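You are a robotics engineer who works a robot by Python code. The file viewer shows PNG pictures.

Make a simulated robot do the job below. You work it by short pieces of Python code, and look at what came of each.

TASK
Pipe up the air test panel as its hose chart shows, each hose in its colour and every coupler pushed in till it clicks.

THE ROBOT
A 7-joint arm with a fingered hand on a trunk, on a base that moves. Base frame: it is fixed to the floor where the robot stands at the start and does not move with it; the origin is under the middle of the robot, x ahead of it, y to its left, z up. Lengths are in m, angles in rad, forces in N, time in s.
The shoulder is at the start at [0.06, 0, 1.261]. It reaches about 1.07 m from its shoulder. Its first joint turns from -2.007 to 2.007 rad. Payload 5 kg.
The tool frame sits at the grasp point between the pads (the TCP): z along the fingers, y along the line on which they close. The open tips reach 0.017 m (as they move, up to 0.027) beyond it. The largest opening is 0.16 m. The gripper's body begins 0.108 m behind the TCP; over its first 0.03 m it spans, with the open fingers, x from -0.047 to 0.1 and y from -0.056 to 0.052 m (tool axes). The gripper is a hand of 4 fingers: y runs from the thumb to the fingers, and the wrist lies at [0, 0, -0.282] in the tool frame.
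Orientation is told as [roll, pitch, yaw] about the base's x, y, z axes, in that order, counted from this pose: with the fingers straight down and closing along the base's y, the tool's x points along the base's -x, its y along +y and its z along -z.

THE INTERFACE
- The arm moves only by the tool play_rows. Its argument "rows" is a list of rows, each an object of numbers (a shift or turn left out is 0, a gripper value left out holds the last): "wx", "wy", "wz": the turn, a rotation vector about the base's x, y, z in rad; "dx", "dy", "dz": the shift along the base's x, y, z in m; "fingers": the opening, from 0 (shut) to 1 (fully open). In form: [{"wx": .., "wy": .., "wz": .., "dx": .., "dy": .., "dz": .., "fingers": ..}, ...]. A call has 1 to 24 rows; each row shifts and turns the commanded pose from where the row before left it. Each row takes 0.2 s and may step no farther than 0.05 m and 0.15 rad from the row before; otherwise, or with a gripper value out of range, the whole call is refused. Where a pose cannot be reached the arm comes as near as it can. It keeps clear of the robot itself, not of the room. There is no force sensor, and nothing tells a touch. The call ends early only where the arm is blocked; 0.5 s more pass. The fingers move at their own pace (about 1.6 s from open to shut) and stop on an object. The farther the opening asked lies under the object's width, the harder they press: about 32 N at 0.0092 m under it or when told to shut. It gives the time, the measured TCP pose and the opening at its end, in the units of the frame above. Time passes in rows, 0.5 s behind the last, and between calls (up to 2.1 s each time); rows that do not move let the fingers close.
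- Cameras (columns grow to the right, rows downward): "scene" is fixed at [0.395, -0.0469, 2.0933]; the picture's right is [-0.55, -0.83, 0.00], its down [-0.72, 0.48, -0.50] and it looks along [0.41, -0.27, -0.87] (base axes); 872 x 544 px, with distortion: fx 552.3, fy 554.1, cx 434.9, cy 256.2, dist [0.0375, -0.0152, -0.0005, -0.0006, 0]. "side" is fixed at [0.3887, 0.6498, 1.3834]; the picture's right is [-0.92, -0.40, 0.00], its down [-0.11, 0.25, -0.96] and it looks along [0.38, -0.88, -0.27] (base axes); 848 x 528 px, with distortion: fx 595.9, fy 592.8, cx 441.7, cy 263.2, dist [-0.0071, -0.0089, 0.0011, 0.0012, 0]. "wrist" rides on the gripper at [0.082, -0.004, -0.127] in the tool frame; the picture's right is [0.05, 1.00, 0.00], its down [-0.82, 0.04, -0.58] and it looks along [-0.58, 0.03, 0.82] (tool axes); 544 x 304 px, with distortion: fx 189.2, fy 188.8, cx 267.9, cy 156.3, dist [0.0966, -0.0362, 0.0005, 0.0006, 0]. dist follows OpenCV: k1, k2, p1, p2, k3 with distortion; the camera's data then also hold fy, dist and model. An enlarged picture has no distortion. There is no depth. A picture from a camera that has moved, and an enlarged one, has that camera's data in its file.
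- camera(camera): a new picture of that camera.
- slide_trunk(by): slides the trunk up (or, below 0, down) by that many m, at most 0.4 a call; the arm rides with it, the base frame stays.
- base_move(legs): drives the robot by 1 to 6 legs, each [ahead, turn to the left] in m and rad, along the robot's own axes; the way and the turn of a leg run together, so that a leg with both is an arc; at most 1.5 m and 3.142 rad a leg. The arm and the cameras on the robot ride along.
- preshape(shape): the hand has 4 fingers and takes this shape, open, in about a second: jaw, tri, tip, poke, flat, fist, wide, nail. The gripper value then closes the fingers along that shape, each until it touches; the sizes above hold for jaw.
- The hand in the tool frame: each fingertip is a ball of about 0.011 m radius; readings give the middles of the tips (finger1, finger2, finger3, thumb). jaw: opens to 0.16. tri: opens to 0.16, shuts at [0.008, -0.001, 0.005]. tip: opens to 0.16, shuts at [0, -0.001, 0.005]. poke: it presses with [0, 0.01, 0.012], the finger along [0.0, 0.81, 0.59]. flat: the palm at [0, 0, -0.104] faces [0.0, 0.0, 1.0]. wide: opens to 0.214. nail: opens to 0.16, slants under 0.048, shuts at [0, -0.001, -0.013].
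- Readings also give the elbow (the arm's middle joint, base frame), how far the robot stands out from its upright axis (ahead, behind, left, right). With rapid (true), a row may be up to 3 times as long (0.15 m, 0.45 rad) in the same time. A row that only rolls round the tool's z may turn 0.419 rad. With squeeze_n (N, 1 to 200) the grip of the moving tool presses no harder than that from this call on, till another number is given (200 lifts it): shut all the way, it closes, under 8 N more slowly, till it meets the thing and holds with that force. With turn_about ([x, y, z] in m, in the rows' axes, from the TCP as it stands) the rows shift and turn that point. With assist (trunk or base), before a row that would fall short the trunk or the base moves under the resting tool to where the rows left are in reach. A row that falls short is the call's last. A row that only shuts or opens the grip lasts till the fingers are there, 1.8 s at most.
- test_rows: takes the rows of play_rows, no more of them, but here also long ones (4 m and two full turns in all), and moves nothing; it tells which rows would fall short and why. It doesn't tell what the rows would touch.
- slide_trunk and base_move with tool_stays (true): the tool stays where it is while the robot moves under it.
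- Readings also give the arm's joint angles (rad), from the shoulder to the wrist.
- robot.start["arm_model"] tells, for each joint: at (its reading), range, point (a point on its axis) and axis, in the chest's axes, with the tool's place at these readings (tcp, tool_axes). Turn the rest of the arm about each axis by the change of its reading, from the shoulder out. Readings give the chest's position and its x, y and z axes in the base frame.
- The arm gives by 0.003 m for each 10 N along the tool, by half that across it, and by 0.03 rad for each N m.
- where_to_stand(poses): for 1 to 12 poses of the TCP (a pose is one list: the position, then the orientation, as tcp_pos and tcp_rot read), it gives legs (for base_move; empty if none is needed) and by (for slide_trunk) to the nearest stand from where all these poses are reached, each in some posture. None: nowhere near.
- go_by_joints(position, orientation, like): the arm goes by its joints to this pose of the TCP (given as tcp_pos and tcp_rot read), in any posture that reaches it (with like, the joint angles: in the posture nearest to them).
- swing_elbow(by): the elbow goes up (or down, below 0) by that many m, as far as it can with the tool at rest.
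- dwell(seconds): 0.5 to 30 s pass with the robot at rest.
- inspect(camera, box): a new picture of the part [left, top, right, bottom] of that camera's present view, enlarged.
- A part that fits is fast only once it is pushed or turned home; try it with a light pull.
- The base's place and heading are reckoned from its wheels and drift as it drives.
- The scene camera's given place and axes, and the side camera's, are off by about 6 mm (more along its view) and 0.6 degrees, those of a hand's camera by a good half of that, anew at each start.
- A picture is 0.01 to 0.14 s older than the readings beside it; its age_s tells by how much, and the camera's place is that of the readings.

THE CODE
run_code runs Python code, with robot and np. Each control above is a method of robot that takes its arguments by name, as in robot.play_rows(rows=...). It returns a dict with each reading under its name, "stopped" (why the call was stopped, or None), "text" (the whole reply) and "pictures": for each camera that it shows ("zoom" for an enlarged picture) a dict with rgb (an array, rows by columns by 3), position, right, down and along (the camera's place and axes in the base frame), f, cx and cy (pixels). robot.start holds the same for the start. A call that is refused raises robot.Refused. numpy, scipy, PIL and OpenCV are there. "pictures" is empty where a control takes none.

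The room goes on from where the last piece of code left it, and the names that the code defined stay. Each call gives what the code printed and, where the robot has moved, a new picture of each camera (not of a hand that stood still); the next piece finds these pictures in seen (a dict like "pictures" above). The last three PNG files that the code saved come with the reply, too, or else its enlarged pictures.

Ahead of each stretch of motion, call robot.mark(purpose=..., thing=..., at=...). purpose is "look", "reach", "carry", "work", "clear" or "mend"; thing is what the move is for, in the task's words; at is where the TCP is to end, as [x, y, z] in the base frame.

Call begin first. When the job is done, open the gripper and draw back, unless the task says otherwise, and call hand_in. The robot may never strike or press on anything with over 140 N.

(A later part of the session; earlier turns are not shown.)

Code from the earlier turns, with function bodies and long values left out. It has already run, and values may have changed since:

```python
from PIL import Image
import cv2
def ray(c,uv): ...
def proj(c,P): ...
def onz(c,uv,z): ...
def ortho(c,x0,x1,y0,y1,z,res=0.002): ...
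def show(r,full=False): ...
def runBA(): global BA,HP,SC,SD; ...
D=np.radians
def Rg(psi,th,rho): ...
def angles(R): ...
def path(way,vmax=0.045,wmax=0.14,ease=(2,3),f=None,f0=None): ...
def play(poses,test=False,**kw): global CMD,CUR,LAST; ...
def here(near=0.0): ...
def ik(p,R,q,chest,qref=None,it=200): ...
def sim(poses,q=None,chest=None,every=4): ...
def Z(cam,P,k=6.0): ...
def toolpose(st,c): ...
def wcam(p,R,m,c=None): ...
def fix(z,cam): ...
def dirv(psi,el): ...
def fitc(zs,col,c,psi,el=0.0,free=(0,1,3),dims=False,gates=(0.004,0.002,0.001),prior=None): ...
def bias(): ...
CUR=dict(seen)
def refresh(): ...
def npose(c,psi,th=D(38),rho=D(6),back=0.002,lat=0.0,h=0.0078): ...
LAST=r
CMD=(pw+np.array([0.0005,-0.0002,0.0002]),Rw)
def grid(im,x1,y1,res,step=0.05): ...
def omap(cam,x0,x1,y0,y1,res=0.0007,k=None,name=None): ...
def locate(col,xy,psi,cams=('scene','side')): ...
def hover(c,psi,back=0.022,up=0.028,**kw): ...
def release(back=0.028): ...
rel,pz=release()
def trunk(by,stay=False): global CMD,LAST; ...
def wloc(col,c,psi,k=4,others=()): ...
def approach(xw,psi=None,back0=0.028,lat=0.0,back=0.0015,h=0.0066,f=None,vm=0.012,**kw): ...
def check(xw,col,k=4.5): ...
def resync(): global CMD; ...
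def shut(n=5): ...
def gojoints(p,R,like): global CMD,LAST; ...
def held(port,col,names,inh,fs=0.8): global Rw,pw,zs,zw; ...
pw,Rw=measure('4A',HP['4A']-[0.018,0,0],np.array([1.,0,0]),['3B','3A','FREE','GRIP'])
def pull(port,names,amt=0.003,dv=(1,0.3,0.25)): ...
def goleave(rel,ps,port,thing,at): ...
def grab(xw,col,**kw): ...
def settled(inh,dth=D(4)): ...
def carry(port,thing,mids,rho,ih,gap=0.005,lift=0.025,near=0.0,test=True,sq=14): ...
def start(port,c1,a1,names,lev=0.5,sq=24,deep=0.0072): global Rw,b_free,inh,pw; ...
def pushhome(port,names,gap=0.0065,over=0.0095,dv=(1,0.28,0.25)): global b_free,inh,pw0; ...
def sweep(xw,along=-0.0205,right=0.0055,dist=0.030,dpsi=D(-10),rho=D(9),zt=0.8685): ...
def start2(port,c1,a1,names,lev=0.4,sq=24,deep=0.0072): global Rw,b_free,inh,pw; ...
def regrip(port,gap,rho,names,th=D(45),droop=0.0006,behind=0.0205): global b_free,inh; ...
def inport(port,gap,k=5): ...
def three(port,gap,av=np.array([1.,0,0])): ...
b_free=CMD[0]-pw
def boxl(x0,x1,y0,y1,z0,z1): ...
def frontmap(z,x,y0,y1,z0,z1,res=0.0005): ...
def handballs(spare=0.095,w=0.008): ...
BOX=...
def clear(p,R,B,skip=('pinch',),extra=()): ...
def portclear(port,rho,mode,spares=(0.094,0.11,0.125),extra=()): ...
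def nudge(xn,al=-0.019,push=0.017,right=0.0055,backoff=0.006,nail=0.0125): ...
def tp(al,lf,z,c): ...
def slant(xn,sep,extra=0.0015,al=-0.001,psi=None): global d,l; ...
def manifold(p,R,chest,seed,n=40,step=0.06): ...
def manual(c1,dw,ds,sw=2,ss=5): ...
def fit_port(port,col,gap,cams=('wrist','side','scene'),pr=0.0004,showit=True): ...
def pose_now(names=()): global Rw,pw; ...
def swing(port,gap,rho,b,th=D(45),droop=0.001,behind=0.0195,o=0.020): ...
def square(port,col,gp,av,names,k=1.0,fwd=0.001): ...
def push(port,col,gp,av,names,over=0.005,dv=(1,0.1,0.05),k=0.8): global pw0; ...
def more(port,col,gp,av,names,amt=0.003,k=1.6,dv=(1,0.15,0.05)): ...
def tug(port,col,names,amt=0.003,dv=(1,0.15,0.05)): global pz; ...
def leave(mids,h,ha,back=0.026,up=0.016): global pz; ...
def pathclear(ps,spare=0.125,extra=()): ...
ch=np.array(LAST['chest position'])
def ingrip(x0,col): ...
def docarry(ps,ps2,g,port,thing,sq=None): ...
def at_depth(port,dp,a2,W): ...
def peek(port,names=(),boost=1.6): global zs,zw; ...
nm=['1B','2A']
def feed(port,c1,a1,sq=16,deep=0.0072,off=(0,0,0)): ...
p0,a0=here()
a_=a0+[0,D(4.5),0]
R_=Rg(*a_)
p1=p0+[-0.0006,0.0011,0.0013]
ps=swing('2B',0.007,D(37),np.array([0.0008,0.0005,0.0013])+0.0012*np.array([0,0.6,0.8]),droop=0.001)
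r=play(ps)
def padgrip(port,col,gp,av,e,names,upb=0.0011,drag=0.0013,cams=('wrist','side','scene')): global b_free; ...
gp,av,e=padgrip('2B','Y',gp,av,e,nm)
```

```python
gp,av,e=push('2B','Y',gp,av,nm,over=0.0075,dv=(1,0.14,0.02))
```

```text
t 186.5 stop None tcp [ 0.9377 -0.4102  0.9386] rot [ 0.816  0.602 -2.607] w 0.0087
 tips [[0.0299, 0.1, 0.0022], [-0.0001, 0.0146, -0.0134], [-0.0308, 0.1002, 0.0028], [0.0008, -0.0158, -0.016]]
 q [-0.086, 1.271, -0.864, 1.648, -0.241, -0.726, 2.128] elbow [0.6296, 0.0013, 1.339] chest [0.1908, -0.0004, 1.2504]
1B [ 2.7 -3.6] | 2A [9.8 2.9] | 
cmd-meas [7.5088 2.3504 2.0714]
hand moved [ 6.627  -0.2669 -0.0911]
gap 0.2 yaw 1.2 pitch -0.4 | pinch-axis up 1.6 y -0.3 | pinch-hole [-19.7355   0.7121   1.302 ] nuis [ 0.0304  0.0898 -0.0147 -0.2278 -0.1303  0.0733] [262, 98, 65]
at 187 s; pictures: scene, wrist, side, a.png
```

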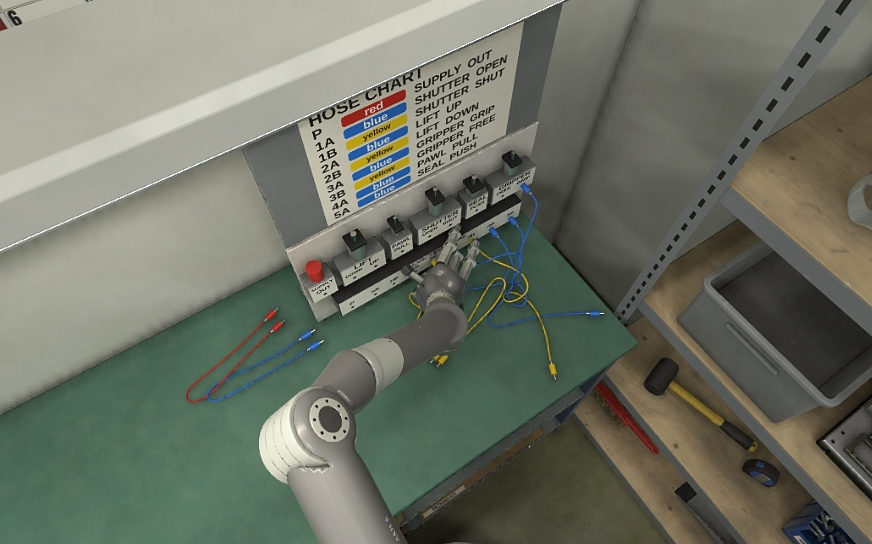

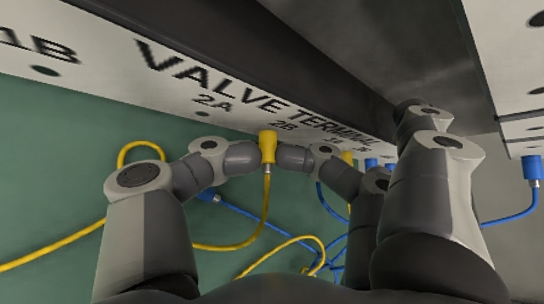

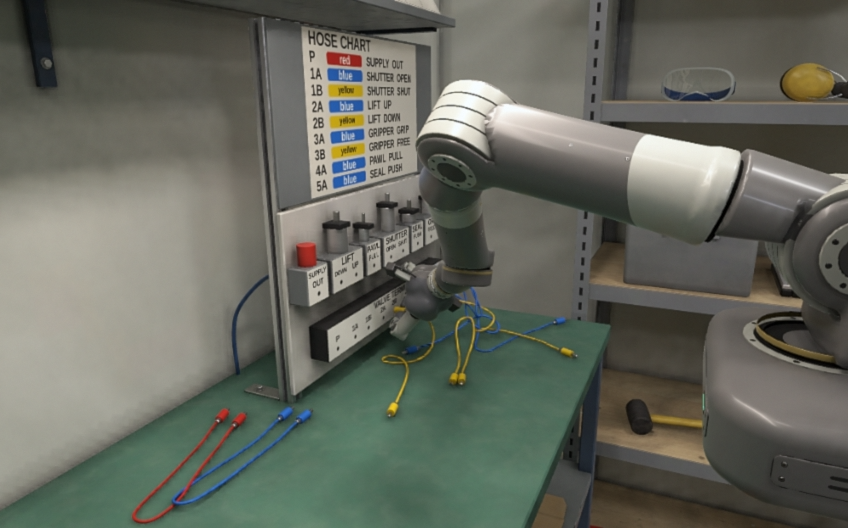

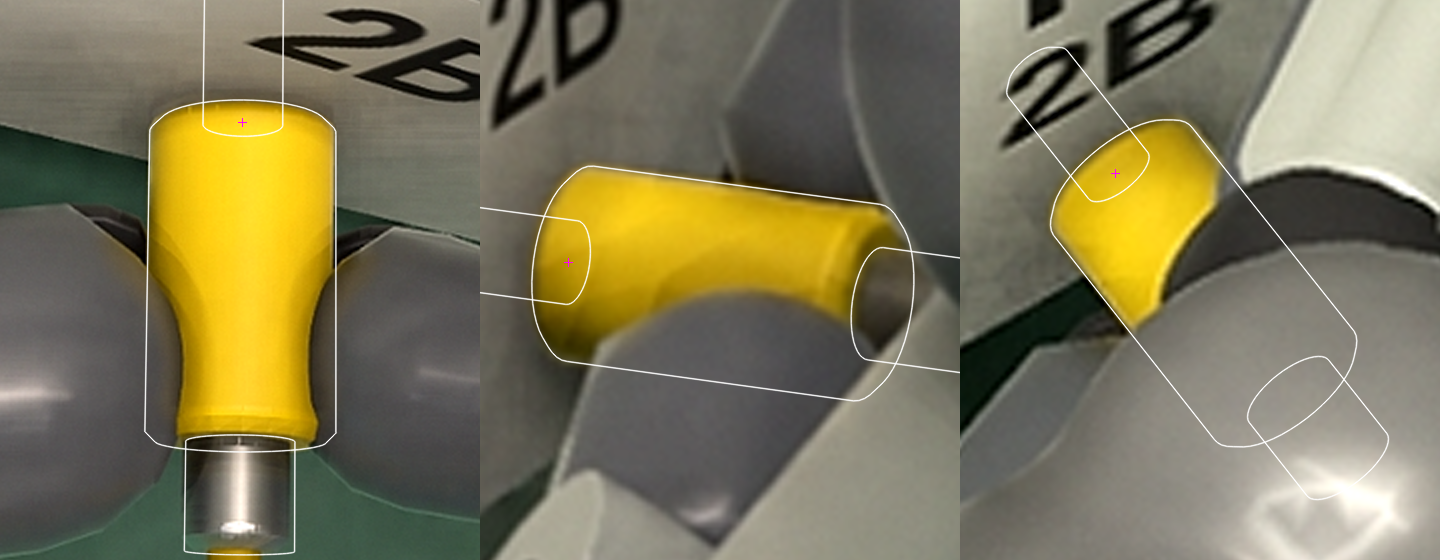

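```python
gp,av,e=more('2B','Y',gp,av,nm,amt=0.002,k=0.5)
gp,av,e=tug('2B','Y',nm)
```

```text
t 187.0 stop None tcp [ 0.9398 -0.4095  0.9377] rot [ 0.816  0.602 -2.607] w 0.0088
 tips [[0.0299, 0.1, 0.0022], [-0.0001, 0.0146, -0.0134], [-0.0308, 0.1002, 0.0028], [0.0008, -0.0158, -0.016]]
 q [-0.084, 1.272, -0.864, 1.642, -0.241, -0.723, 2.128] elbow [0.6297, 0.0033, 1.3387] chest [0.1904, -0.0002, 1.2504]
1B [  5.1 -10. ] | 2A [10.5 -2.1] | 
cmd-meas [8.1889 3.2546 3.1161]
hand moved [ 1.3199 -0.3672 -1.0299]
gap -0.5 yaw 0.2 pitch -0.5 | pinch-axis up 0.3 y -0.3 | pinch-hole [-18.4111   0.3392   0.2826] nuis [-0.0501  0.0571  0.0391 -0.2436 -0.0619 -0.0375] [217, 97, 63]
t 188.1 stop None tcp [ 0.9391 -0.4093  0.9372] rot [ 0.818  0.605 -2.601] w 0.0075
 tips [[0.0299, 0.1, 0.0022], [-0.0003, 0.0146, -0.0119], [-0.0308, 0.1002, 0.0028], [0.0001, -0.016, -0.0147]]
 q [-0.086, 1.283, -0.871, 1.649, -0.227, -0.747, 2.135] elbow [0.6298, 0.0049, 1.3385] chest [0.1921, 0.0001, 1.2522]
1B [  3.8 -16.7] | 2A [ 7.8 -7.6] | 
cmd-meas [-2.8527 -0.5342  0.8088]
gap -0.5 yaw 1.9 pitch 1.4 | pinch-axis up 0.2 y -0.7 | pinch-hole [-19.0728  -0.0539  -0.8071] nuis [-0.1591  0.051   0.0312 -0.1051 -0.1469  0.0923] [258, 100, 66]
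at 188 s; pictures: scene, wrist, side, a.png
```

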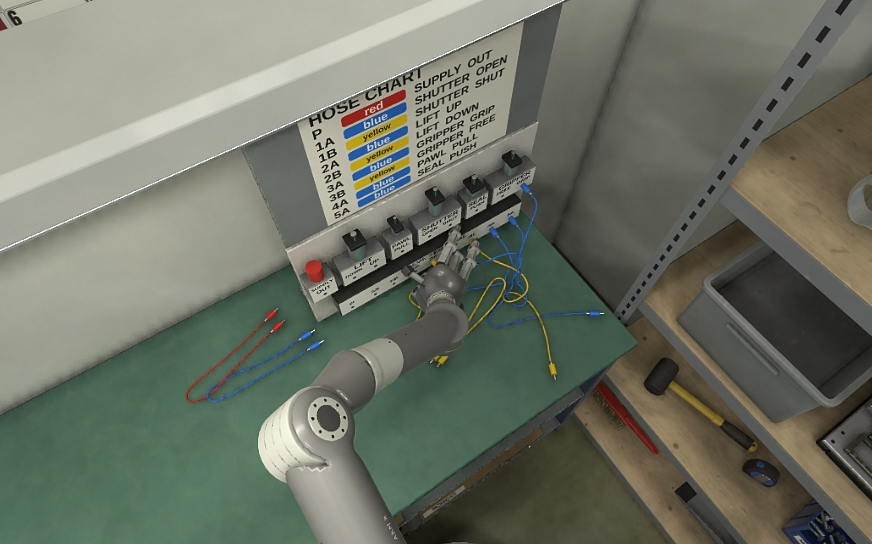

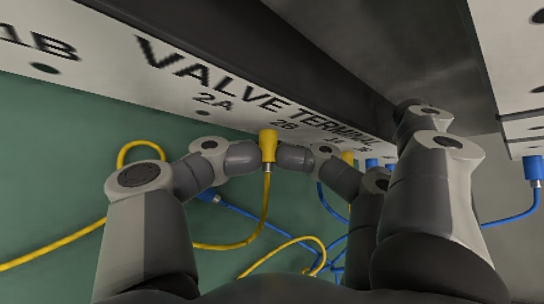

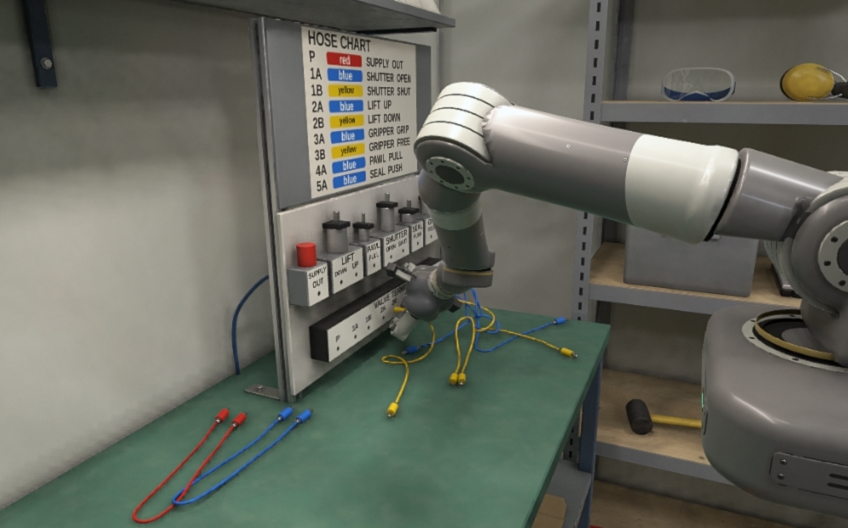

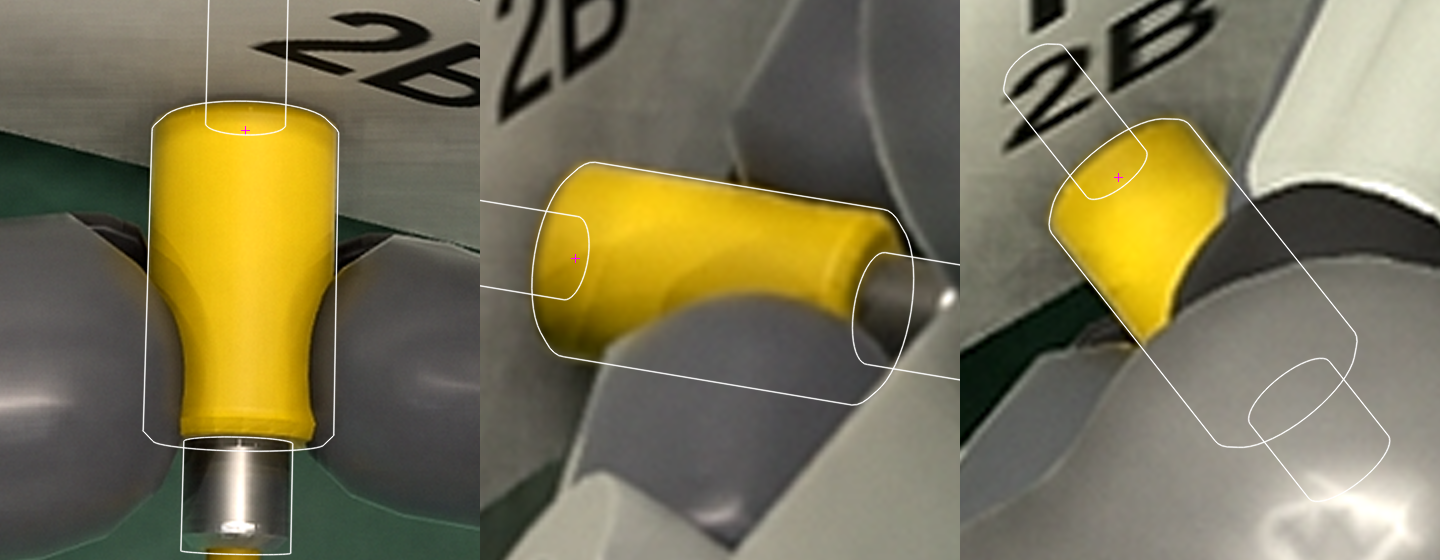

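```python
BOX['wall']=(1.18,1.3,-1,1.5,0,2);BOX['bench']=(0.535,1.18,-0.711,1.1,0.8,0.8605)
lp=np.array([1.095,0.03,1.01]);la=D(np.array([-25.,60,40]))
rel,ps=leave([([0.85,-0.25,0.99],[-5,50,38]),([0.91,0.03,1.01],[-15,56,40])],lp,la)
print(pathclear(ps));q=sim(ps,every=4)
R_=Rg(*la);cam=wcam(lp,R_,BA['m'],CUR['wrist']);print(cam['position'],proj(cam,[[1.05,-0.2,0.86],[1.17,-0.2,0.86],[1.05,-0.7,0.86],[1.17,-0.7,0.86]]))
xb=locate('B',(0.981,-0.067),D(-88))
h,ha=hover(xb[:3],xb[3],back=0.016,up=0.026,lat=0.003)
ps3=path([(lp,la),(np.array([1.02,0.0,0.96]),D(np.array([-62.,46,20]))),(h,ha)],ease=(1,3),wmax=0.147);sim(ps3,q,every=3);print(pathclear(ps3))
g_,a_,d=npose(xb[:3],xb[3],h=0.006);print(ik(g_,Rg(*a_),q,ch))
```

```text
(np.float64(3.2), 0, ('f1', 'seal'))
0 [-0.11  1.26 -0.88  1.7  -0.22 -0.77  2.13] 0.0 elbow [0.63 0.01 1.35] wrist [ 0.73 -0.29  1.1 ]
4 [-0.51  1.12 -0.93  2.17  0.13 -0.88  2.01] 0.0 elbow [0.58 0.15 1.4 ] wrist [ 0.65 -0.14  1.13]
8 [-1.06  1.19 -1.01  2.17  0.47 -0.43  1.85] 0.0 elbow [0.46 0.3  1.38] wrist [0.66 0.07 1.14]
12 [-1.18  1.58 -1.28  1.67  0.56  0.29  1.78] 0.0 elbow [0.43 0.34 1.24] wrist [0.78 0.2  1.12]
16 [-0.88  1.74 -1.49  1.1   0.43  0.68  1.86] 0.0 elbow [0.53 0.27 1.18] wrist [0.91 0.22 1.12]
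[1.0693 0.1408 1.1096] [[298.9331 180.6835]
 [282.4602 129.5039]
 [369.2212 155.596 ]
 [358.6132 127.8676]]
coupler [ 0.9801 -0.0661  0.8674] -86.82080652614174 0.00025882799628143034 [166, 214]
0 [-0.86  1.74 -1.5   1.05  0.41  0.78  1.88] 0.0 elbow [0.53 0.26 1.18] wrist [0.92 0.22 1.12]
3 [-0.72  1.72 -1.55  0.79  0.31  1.29  2.01] 0.0 elbow [0.56 0.22 1.19] wrist [0.96 0.24 1.14]
6 [-0.57  1.71 -1.55  0.58  0.29  1.63  2.2 ] 0.0 elbow [0.6  0.17 1.2 ] wrist [0.99 0.21 1.14]
9 [-0.5   1.73 -1.52  0.6   0.39  1.69  2.44] 0.0 elbow [0.61 0.15 1.19] wrist [1.   0.15 1.13]
11 [-0.49  1.74 -1.51  0.64  0.44  1.66  2.52] 0.0001 elbow [0.61 0.15 1.19] wrist [0.99 0.13 1.12]
(np.float64(29.6), 11, ('f3', 'bench'))
(array([-0.4655,  1.779 , -1.5138,  0.6133,  0.4743,  1.6262,  2.548 ]), np.float64(1.845657458504627e-06))
at 188 s; pictures: a.png
```

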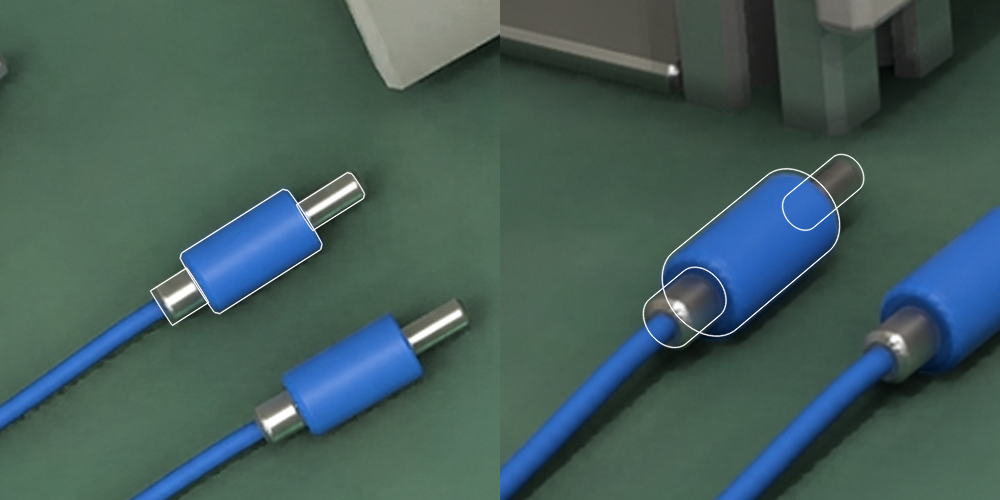

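```python
def goleave(rel,ps,port,thing,at,purpose='reach'):
    robot.mark(purpose='clear',thing='coupler in '+port,at=(pz+[-0.03,0,0.01]).tolist())
    play(rel)
    robot.mark(purpose=purpose,thing=thing,at=[float(v) for v in at])
    r=play(ps);show(r);refresh()
    p,R=toolpose(LAST,CUR['wrist']);print('cmd-meas',(CMD[0]-p)*1000,np.degrees(angles(R)))
play(ps+ps3,test=True)
goleave(rel,ps,'2B','fifth blue hose, behind the panel',lp,purpose='look')
z=Z('wrist',[1.1,-0.3,0.88],2.2);Image.fromarray(cv2.resize(np.clip(z['rgb']*1.6,0,255).astype(np.uint8),None,fx=2,fy=2,interpolation=cv2.INTER_CUBIC)).save('a.png')
```

```text
every row is in reach
fingertips at the last pose, as now bent (base frame): [[0.883, -0.08, 0.92], [0.966, -0.042, 0.905], [0.877, -0.033, 0.883], [0.996, -0.039, 0.904]]
t 192.9 stop None tcp [1.093  0.0289 1.0108] rot [ 1.032  0.725 -2.738] w 0.022
 tips [[0.0295, 0.122, -0.0133], [0.0001, 0.021, -0.0124], [-0.0309, 0.1248, -0.0158], [0.0, -0.0245, -0.0142]]
 q [-0.874, 1.724, -1.454, 1.105, 0.387, 0.66, 1.888] elbow [0.5254, 0.2701, 1.1877] chest [0.1918, 0.0012, 1.2532]
cmd-meas [ 1.7089  1.0895 -0.2879] [-24.8525  59.9042  39.9782]
at 193 s; pictures: scene, wrist, side, a.png
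```

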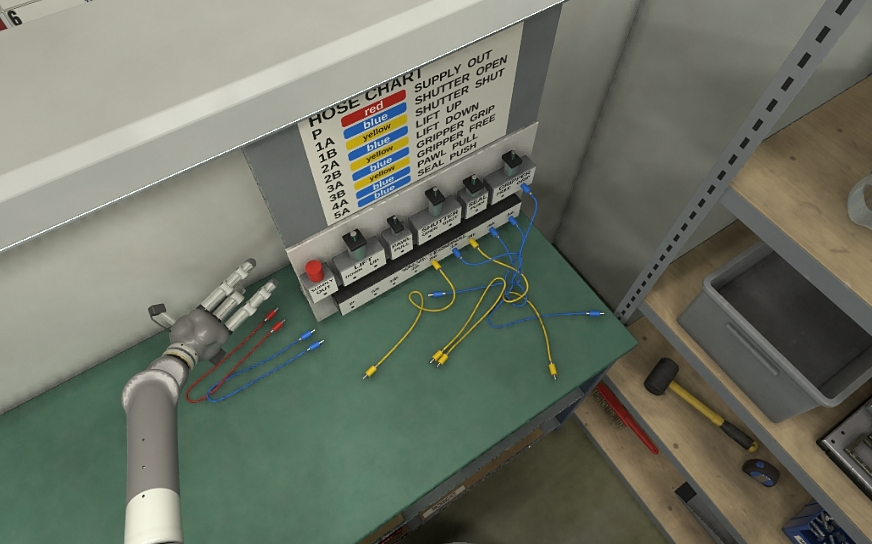

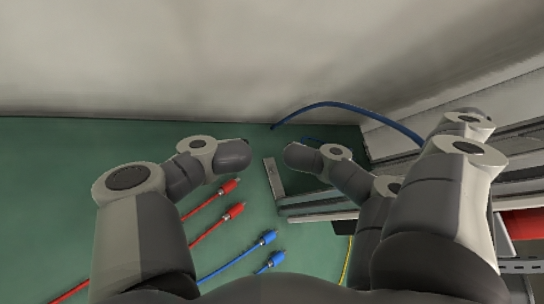

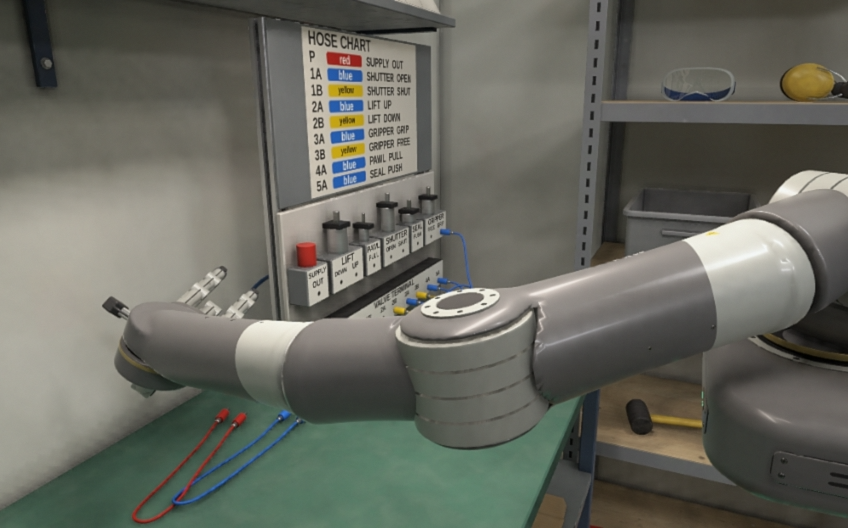

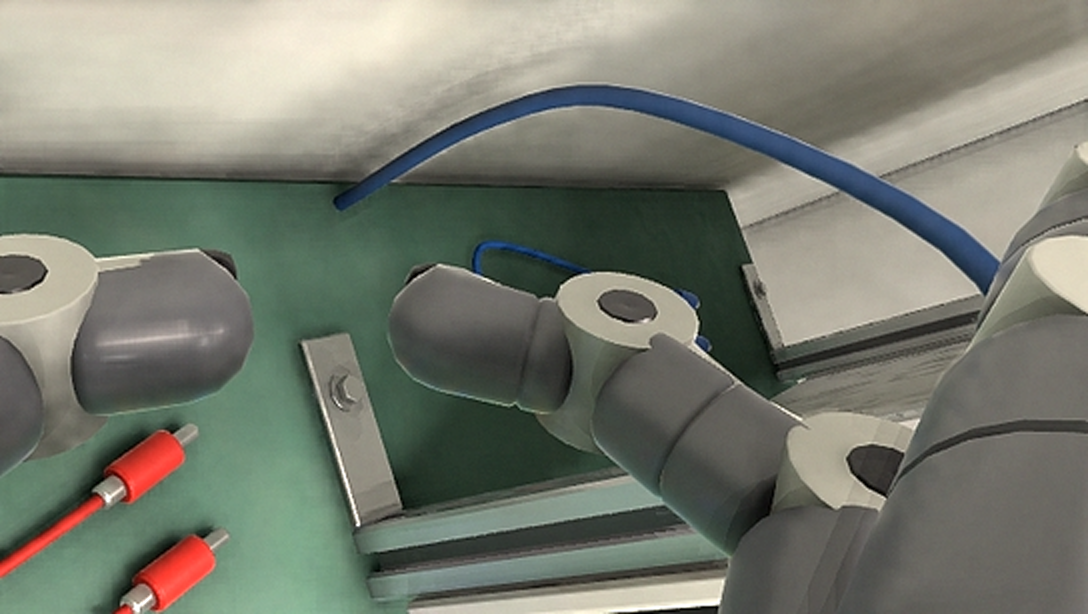

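```python
zz=z
for nme,uv in dict(loop=(478,262),top=(497,245),leg=(585,270),c1=(693,300),c2=(704,343),feed=(340,206),foot1a=(302,341),foot1b=(350,334),foot1c=(356,527),foot1d=(402,510),foot2a=(742,266),corner=(724,190),wall1=(200,179),post2=(779,378),post1=(358,552),post1b=(372,598)).items():
    print(nme,onz(zz,(np.array(uv)+.5)/2-.5,0.863 if nme not in('c1','c2') else 0.867))
z2=Z('wrist',[1.1,-0.38,0.86],3.2)
im=ortho(dict(z2,rgb=np.clip(z2['rgb']*2.2,0,255).astype(np.uint8)),0.95,1.22,-0.75,-0.05,0.863,0.0006);Image.fromarray(grid(im,1.22,-0.05,0.0006)).save('a.png')
z3=Z('wrist',[1.1,-0.40,0.86],6);Image.fromarray(cv2.resize(np.clip(z3['rgb']*2.5,0,255).astype(np.uint8),None,fx=2,fy=2,interpolation=cv2.INTER_CUBIC)).save('b.png')
```

```text
loop [ 1.1355 -0.2597  0.863 ]
top [ 1.1443 -0.2843  0.863 ]
leg [ 1.1232 -0.3786  0.863 ]
c1 [ 1.088  -0.5259  0.867 ]
c2 [ 1.0547 -0.5174  0.867 ]
feed [ 1.1688 -0.1611  0.863 ]
foot1a [ 1.1091 -0.1113  0.863 ]
foot1b [ 1.1085 -0.1414  0.863 ]
foot1c [ 1.0305 -0.1105  0.863 ]
foot1d [ 1.0295 -0.1402  0.863 ]
foot2a [ 1.1079 -0.6753  0.863 ]
corner [ 1.1811 -0.7025  0.863 ]
wall1 [ 1.1809 -0.0821  0.863 ]
post2 [ 1.0051 -0.6642  0.863 ]
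post1 [ 1.0212 -0.1075  0.863 ]
post1b [ 1.0026 -0.1077  0.863 ]
at 193 s; pictures: a.png, b.png
```

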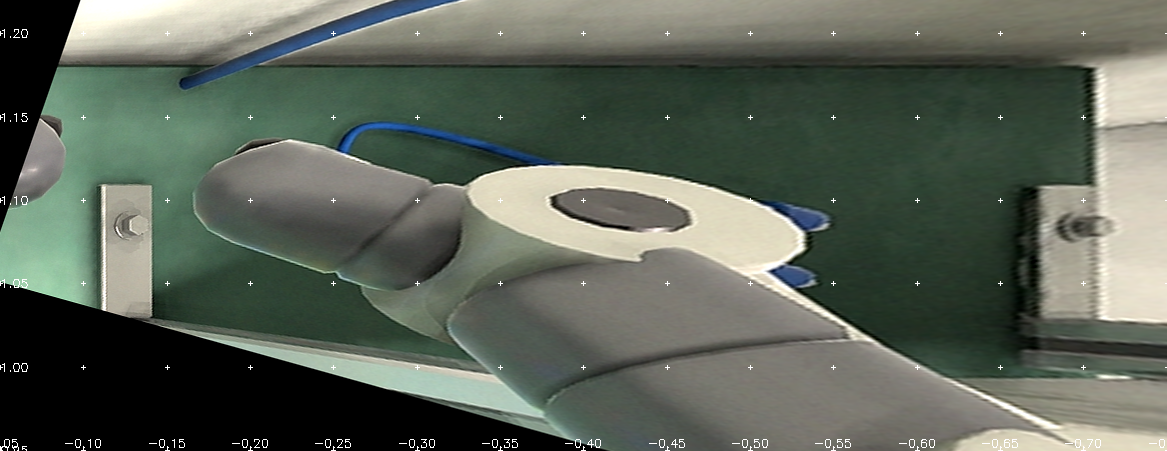

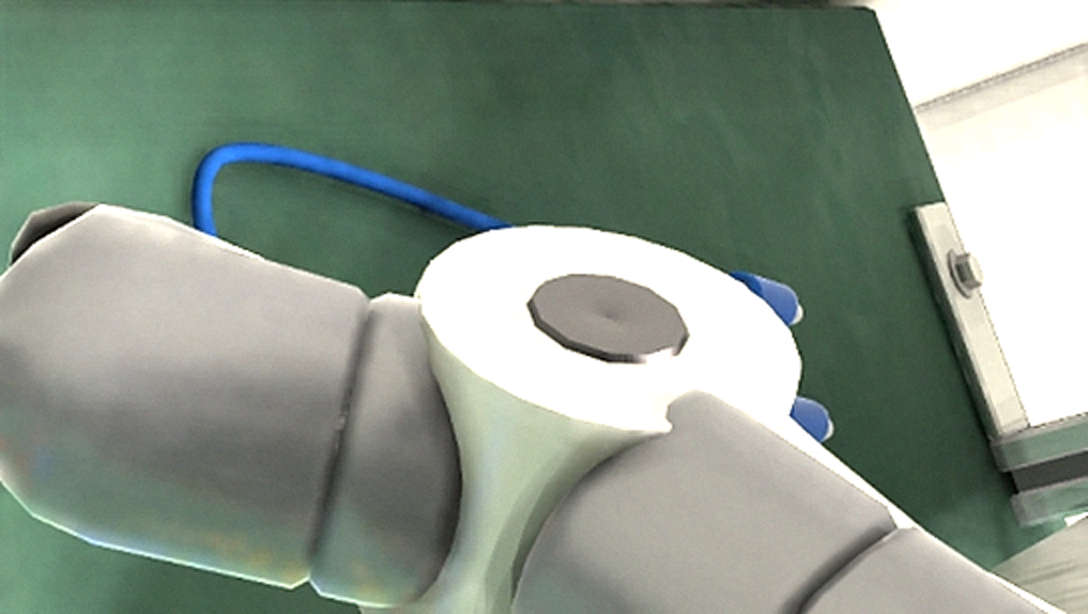

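```python
zW=Z('wrist',[1.1,-0.16,0.98],2.0);S0=fix(robot.start['pictures']['side'],'side')
def skel(z,box=None):
    rgb=z['rgb'].astype(float);m=((rgb[...,2]-rgb[...,0])>22)&(rgb[...,2]>rgb[...,1]+10)
    if box is not None:
        mm=np.zeros_like(m);mm[box[1]:box[3],box[0]:box[2]]=1;m&=mm
    n,lab,st,_=cv2.connectedComponentsWithStats(m.astype(np.uint8));k=1+np.argmax(st[1:,4]);return lab==k
mW=skel(zW);mS=skel(S0,(220,265,272,378))
dW=cv2.distanceTransform(mW.astype(np.uint8),cv2.DIST_L2,3)-cv2.distanceTransform((~mW).astype(np.uint8),cv2.DIST_L2,3)
FEED=[]
for v in range(279,374,6):
    us=np.nonzero(mS[v])[0]
    if not len(us): continue
    o,dv_=ray(S0,(us.mean(),v));t=np.linspace(0.9,1.4,1000);P=o+t[:,None]*dv_;uv=proj(zW,P)
    ok=(uv[:,0]>0)&(uv[:,0]<543)&(uv[:,1]>0)&(uv[:,1]<303)
    s=np.where(ok,dW[np.clip(uv[:,1],0,303).astype(int),np.clip(uv[:,0],0,543).astype(int)],-99);i=np.argmax(s);print(v,P[i],round(float(s[i]),1));FEED.append(P[i])
Image.fromarray(cv2.resize(np.clip(zW['rgb']*1.5,0,255).astype(np.uint8),None,fx=2,fy=2,interpolation=cv2.INTER_CUBIC)).save('a.png')
z=robot.inspect(camera='wrist',box=[270,40,544,194])['pictures']['zoom'];Image.fromarray(cv2.resize(np.clip(z['rgb']*1.5,0,255).astype(np.uint8),None,fx=2,fy=2,interpolation=cv2.INTER_CUBIC)).save('b.png')
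Image.fromarray(Z('scene',CMD[0]-0.14*CMD[1][:,2],3.0)['rgb']).save('c.png')
print(robot.start['text'][-1500:])
```

```text
285 [ 1.101  -0.16    1.0525] 5.1
291 [ 1.1174 -0.1625  1.038 ] 5.2
297 [ 1.1325 -0.1646  1.0237] 4.6
303 [ 1.1436 -0.1634  1.0106] 4.6
309 [ 1.1547 -0.1659  0.9962] 3.8
315 [ 1.1611 -0.1647  0.9836] 3.7
321 [ 1.1649 -0.1644  0.9709] 2.9
327 [ 1.1678 -0.1646  0.9581] 2.9
333 [ 1.1697 -0.1636  0.9458] 2.7
339 [ 1.1699 -0.1622  0.9339] 2.7
345 [ 1.17   -0.162   0.9215] 2.3
351 [ 1.17   -0.1629  0.9086] 2.3
357 [ 1.1711 -0.165   0.8948] 1.9
363 [ 1.1684 -0.1606  0.8845] 1.9
369 [ 1.168  -0.1624  0.8709] 1.4
time: 0.0
tcp_pos: [0.3687, -0.5233, 1.2194]
tcp_rot: [0.001, 0.0, -0.001]
width: 0.1601
shape: jaw
fingertips: [[0.0302, 0.0892, 0.0062], [0.0002, 0.0897, 0.0076], [-0.0301, 0.0893, 0.0066], [-0.0007, -0.0927, 0.0034]]
joint angles: [0.471, 0.654, -0.897, 1.37, 0.024, 1.62, 2.855]
elbow: [0.2745, -0.1437, 1.552]
trunk travel left (down, up): [-0.87, 0.12]
robot x, y, heading: [-0.0011, 0.002, -0.003]
stands out: [0.43, 0.302, 0.345, 0.632]
chest position: [0.0002, 0.0006, 1.2612]
chest axes: [[1.0, 0.0, 0.0], [0.0, 1.0, 0.0001], [0.0, -0.0001, 1.0]]
at 193 s; pictures: a.png, b.png, c.png
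```

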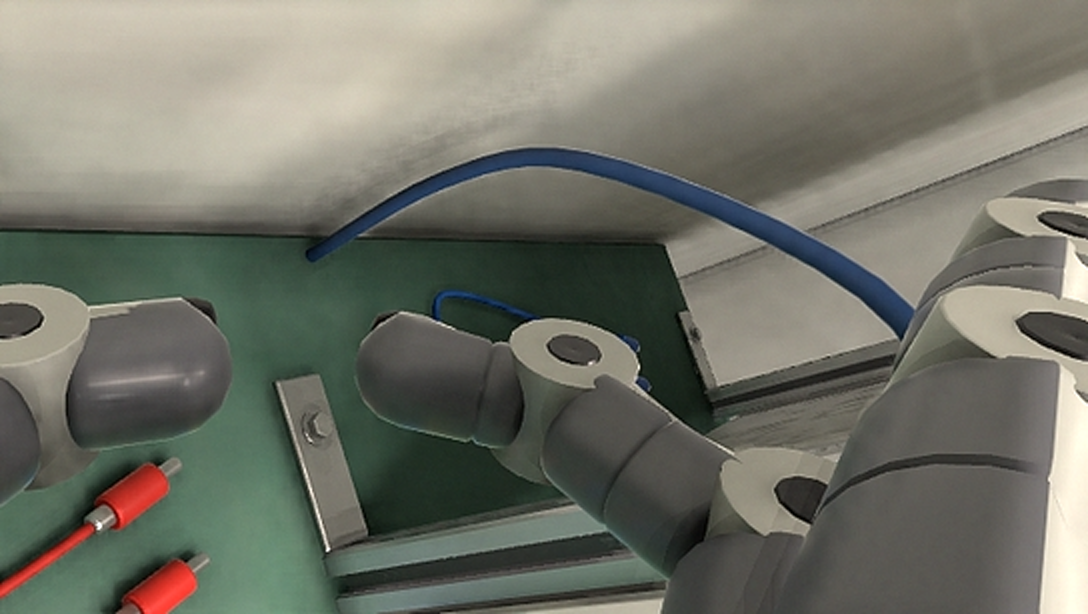

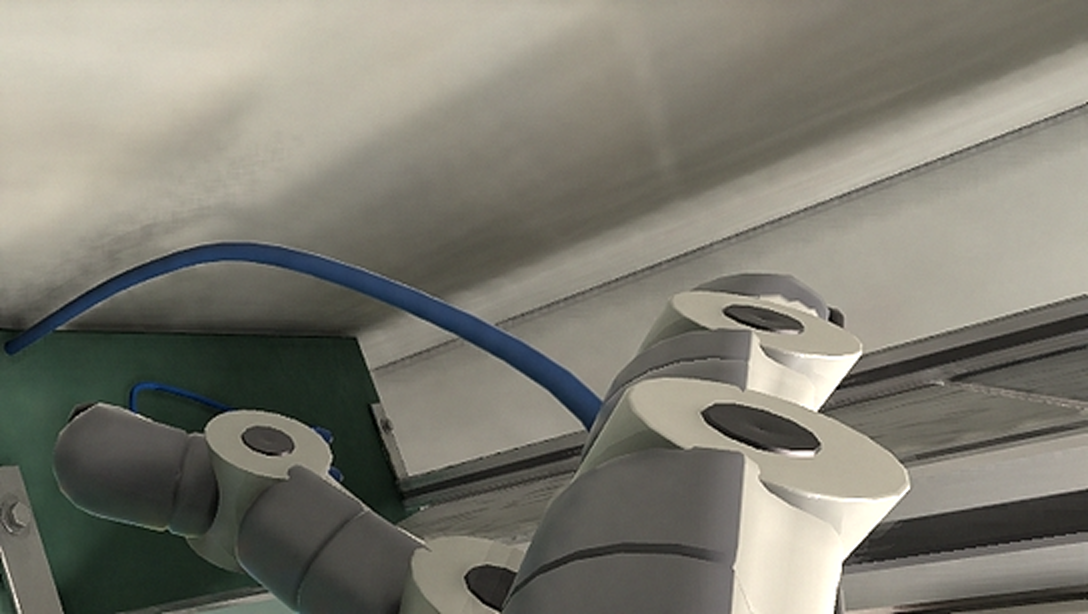

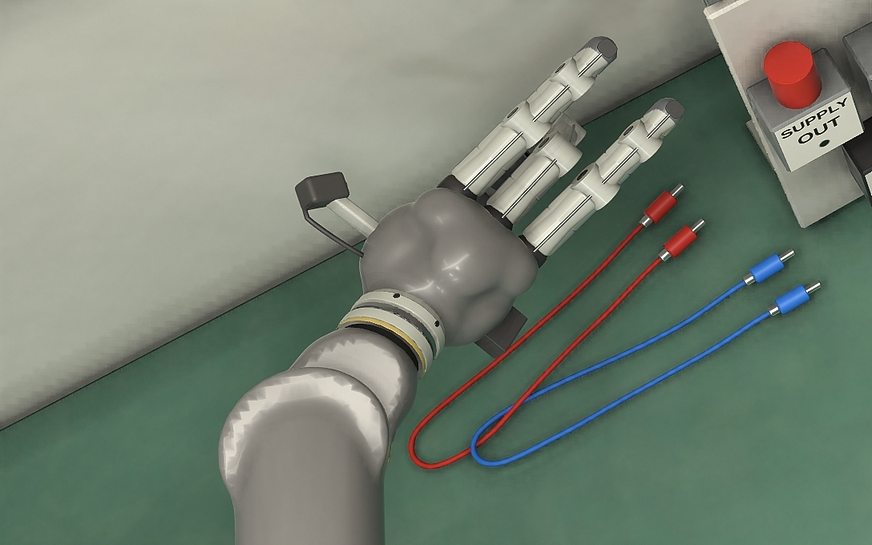

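```python
FEED=np.array([[1.169,-0.163,0.86],[1.170,-0.163,0.90],[1.170,-0.163,0.934],[1.165,-0.163,0.971],[1.155,-0.163,0.996],[1.1436,-0.163,1.0106],[1.1325,-0.163,1.0237],[1.1174,-0.163,1.038],[1.101,-0.163,1.0525],[1.06,-0.163,1.075],[1.0,-0.163,1.085]])
h,ha=hover(xb[:3],xb[3],back=0.006,up=0.026,lat=0.0005)
ps3=path([here(),(np.array([1.02,-0.005,0.96]),D(np.array([-62.,46,20]))),(h,ha)],ease=(1,3),wmax=0.147,f=0.018/0.16)
robot.mark(purpose='reach',thing='left blue hose coupler',at=[float(v) for v in xb[:3]])
r=play(ps3);show(r);refresh()
xw,z=wloc('B',xb[:3],xb[3],2.6)
d=dirv(xw[3],0);l=np.array([-d[1],d[0],0])
xy,e,n=fitc([z],'B',np.array([0.9465,-0.072,0.8674]),D(-91));print((xy[:3]-xw[:3])@d,(xy[:3]-xw[:3])@l,bias()*1000)
Image.fromarray(Z('scene',xw[:3],6)['rgb']).save('b.png')
```

```text
t 195.7 stop None tcp [ 0.9783 -0.0588  0.8934] rot [0.129 0.664 1.706] w 0.0177
 tips [[0.03, 0.1247, -0.0148], [-0.0001, 0.0204, -0.0116], [-0.0299, 0.1244, -0.0154], [0.0, -0.0221, -0.0145]]
 q [-0.503, 1.717, -1.438, 0.688, 0.398, 1.6, 2.532] elbow [0.6057, 0.1513, 1.1927] chest [0.1919, 0.0013, 1.2532]
coupler [ 0.9829 -0.0666  0.8674] -87.05142008010759 6.951270825376584e-05 [181]
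0.003012369408659391 -0.03396117578830083 [1.287  1.4158 1.2475]
at 196 s; pictures: scene, wrist, side, a.png, b.png
```

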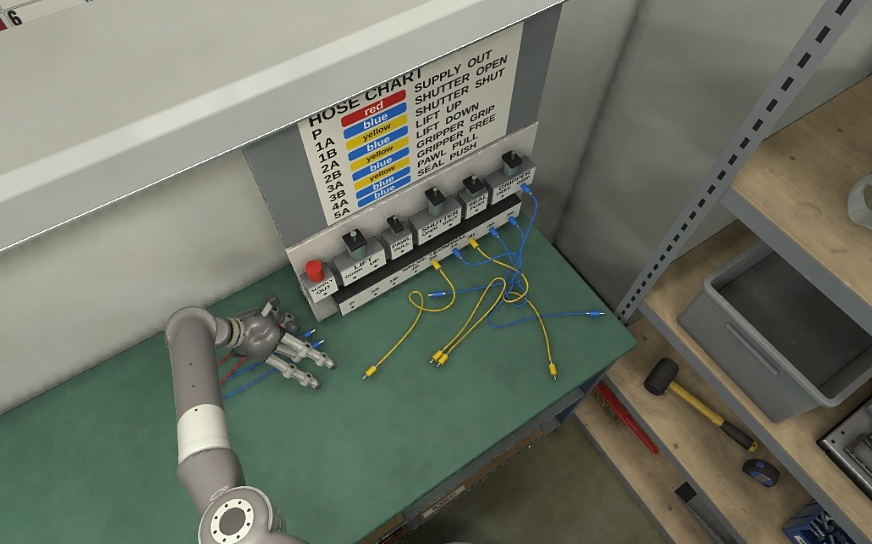

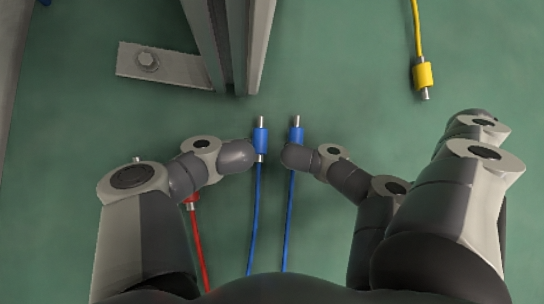

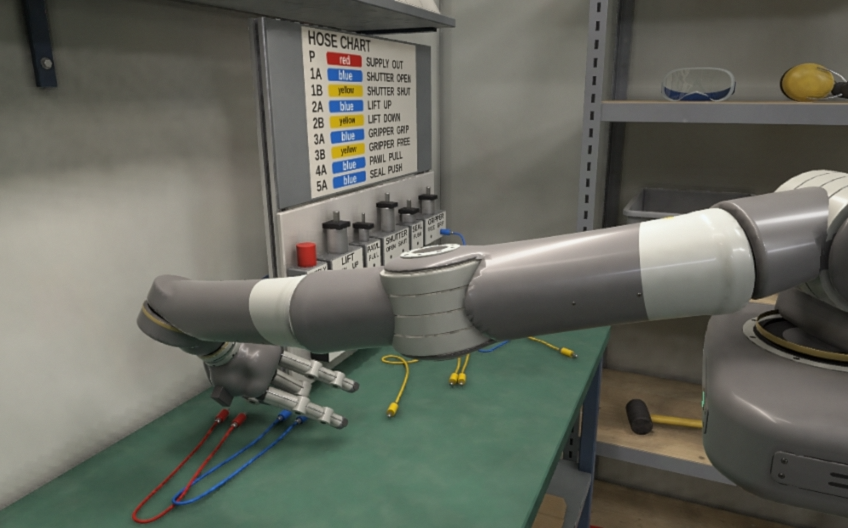

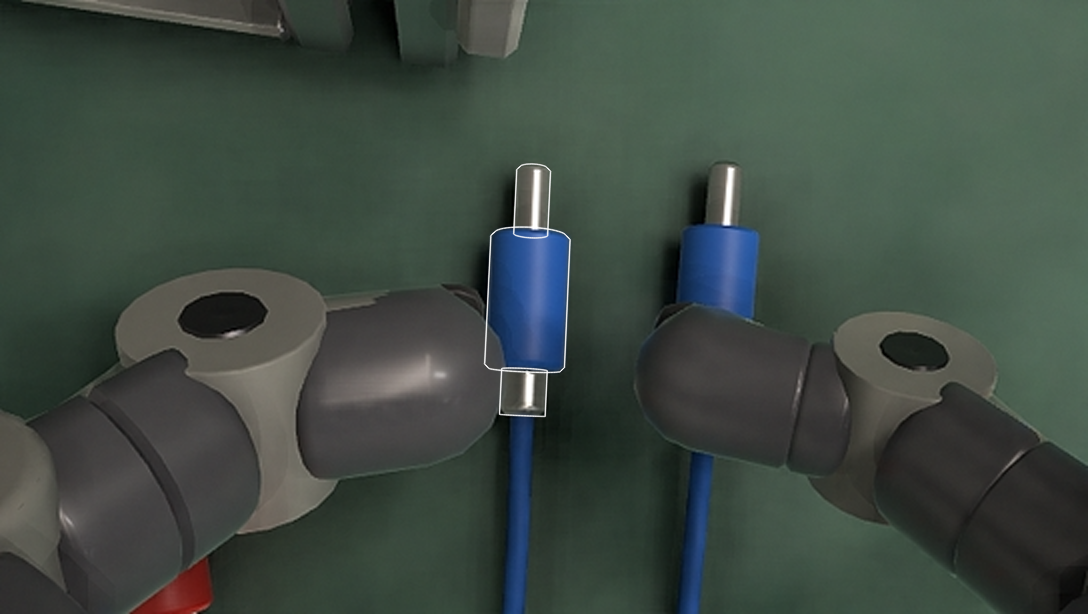

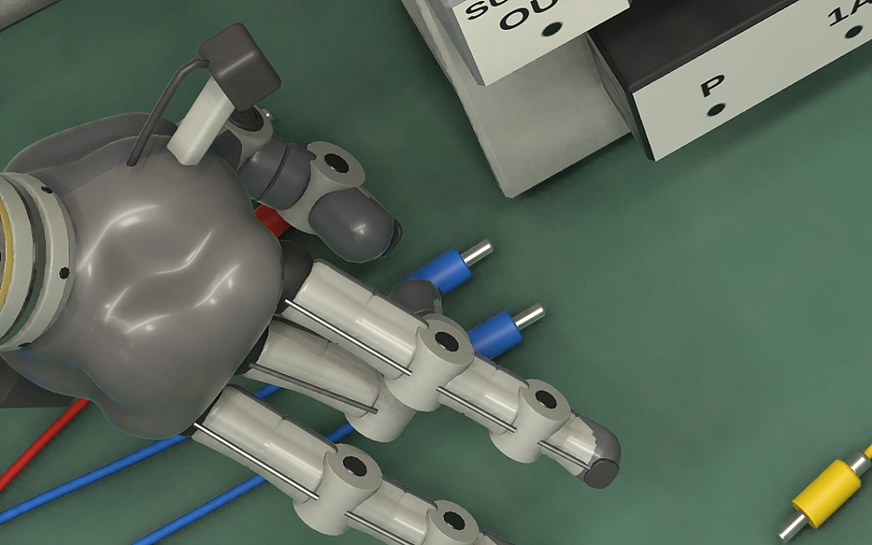

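```python
xw,inh,perp,ax=grab(xw,'B',lat=0.0012,back0=0.002,back=-0.0005,h=0.0060)
Image.fromarray(Z('side',xw[:3]+[0.03,0.02,0],6)['rgb']).save('b.png')
```

```text
q end [-0.4245  1.7579 -1.4449  0.5502  0.3894  1.6268  2.5846] 1.9956281090606134e-05
t 197.2 stop None tcp [ 0.984  -0.067   0.8687] rot [0.133 0.664 1.699] w 0.0178
 tips [[0.03, 0.1247, -0.0148], [-0.0002, 0.0186, -0.0121], [-0.0299, 0.1244, -0.0154], [0.0, -0.0221, -0.0145]]
 q [-0.422, 1.759, -1.443, 0.548, 0.382, 1.63, 2.592] elbow [0.6139, 0.1186, 1.1733] chest [0.1919, 0.0012, 1.2532]
coupler [ 0.9833 -0.0666  0.8674] -87.1446873685874 5.7040113527755545e-05 [324]
in hand mm [-1.0742  0.0719  0.2851] [ 0.7856 -0.0042  0.6187] tcp z 0.8682765790809023 cmd-meas [ 0.879   1.6016 -0.0291] [-87.3869  38.2466   5.9783]
below TCP mm 0.8885965936277043 ahead mm -0.6677775302494962
at 197 s; pictures: scene, wrist, side, a.png, b.png
```

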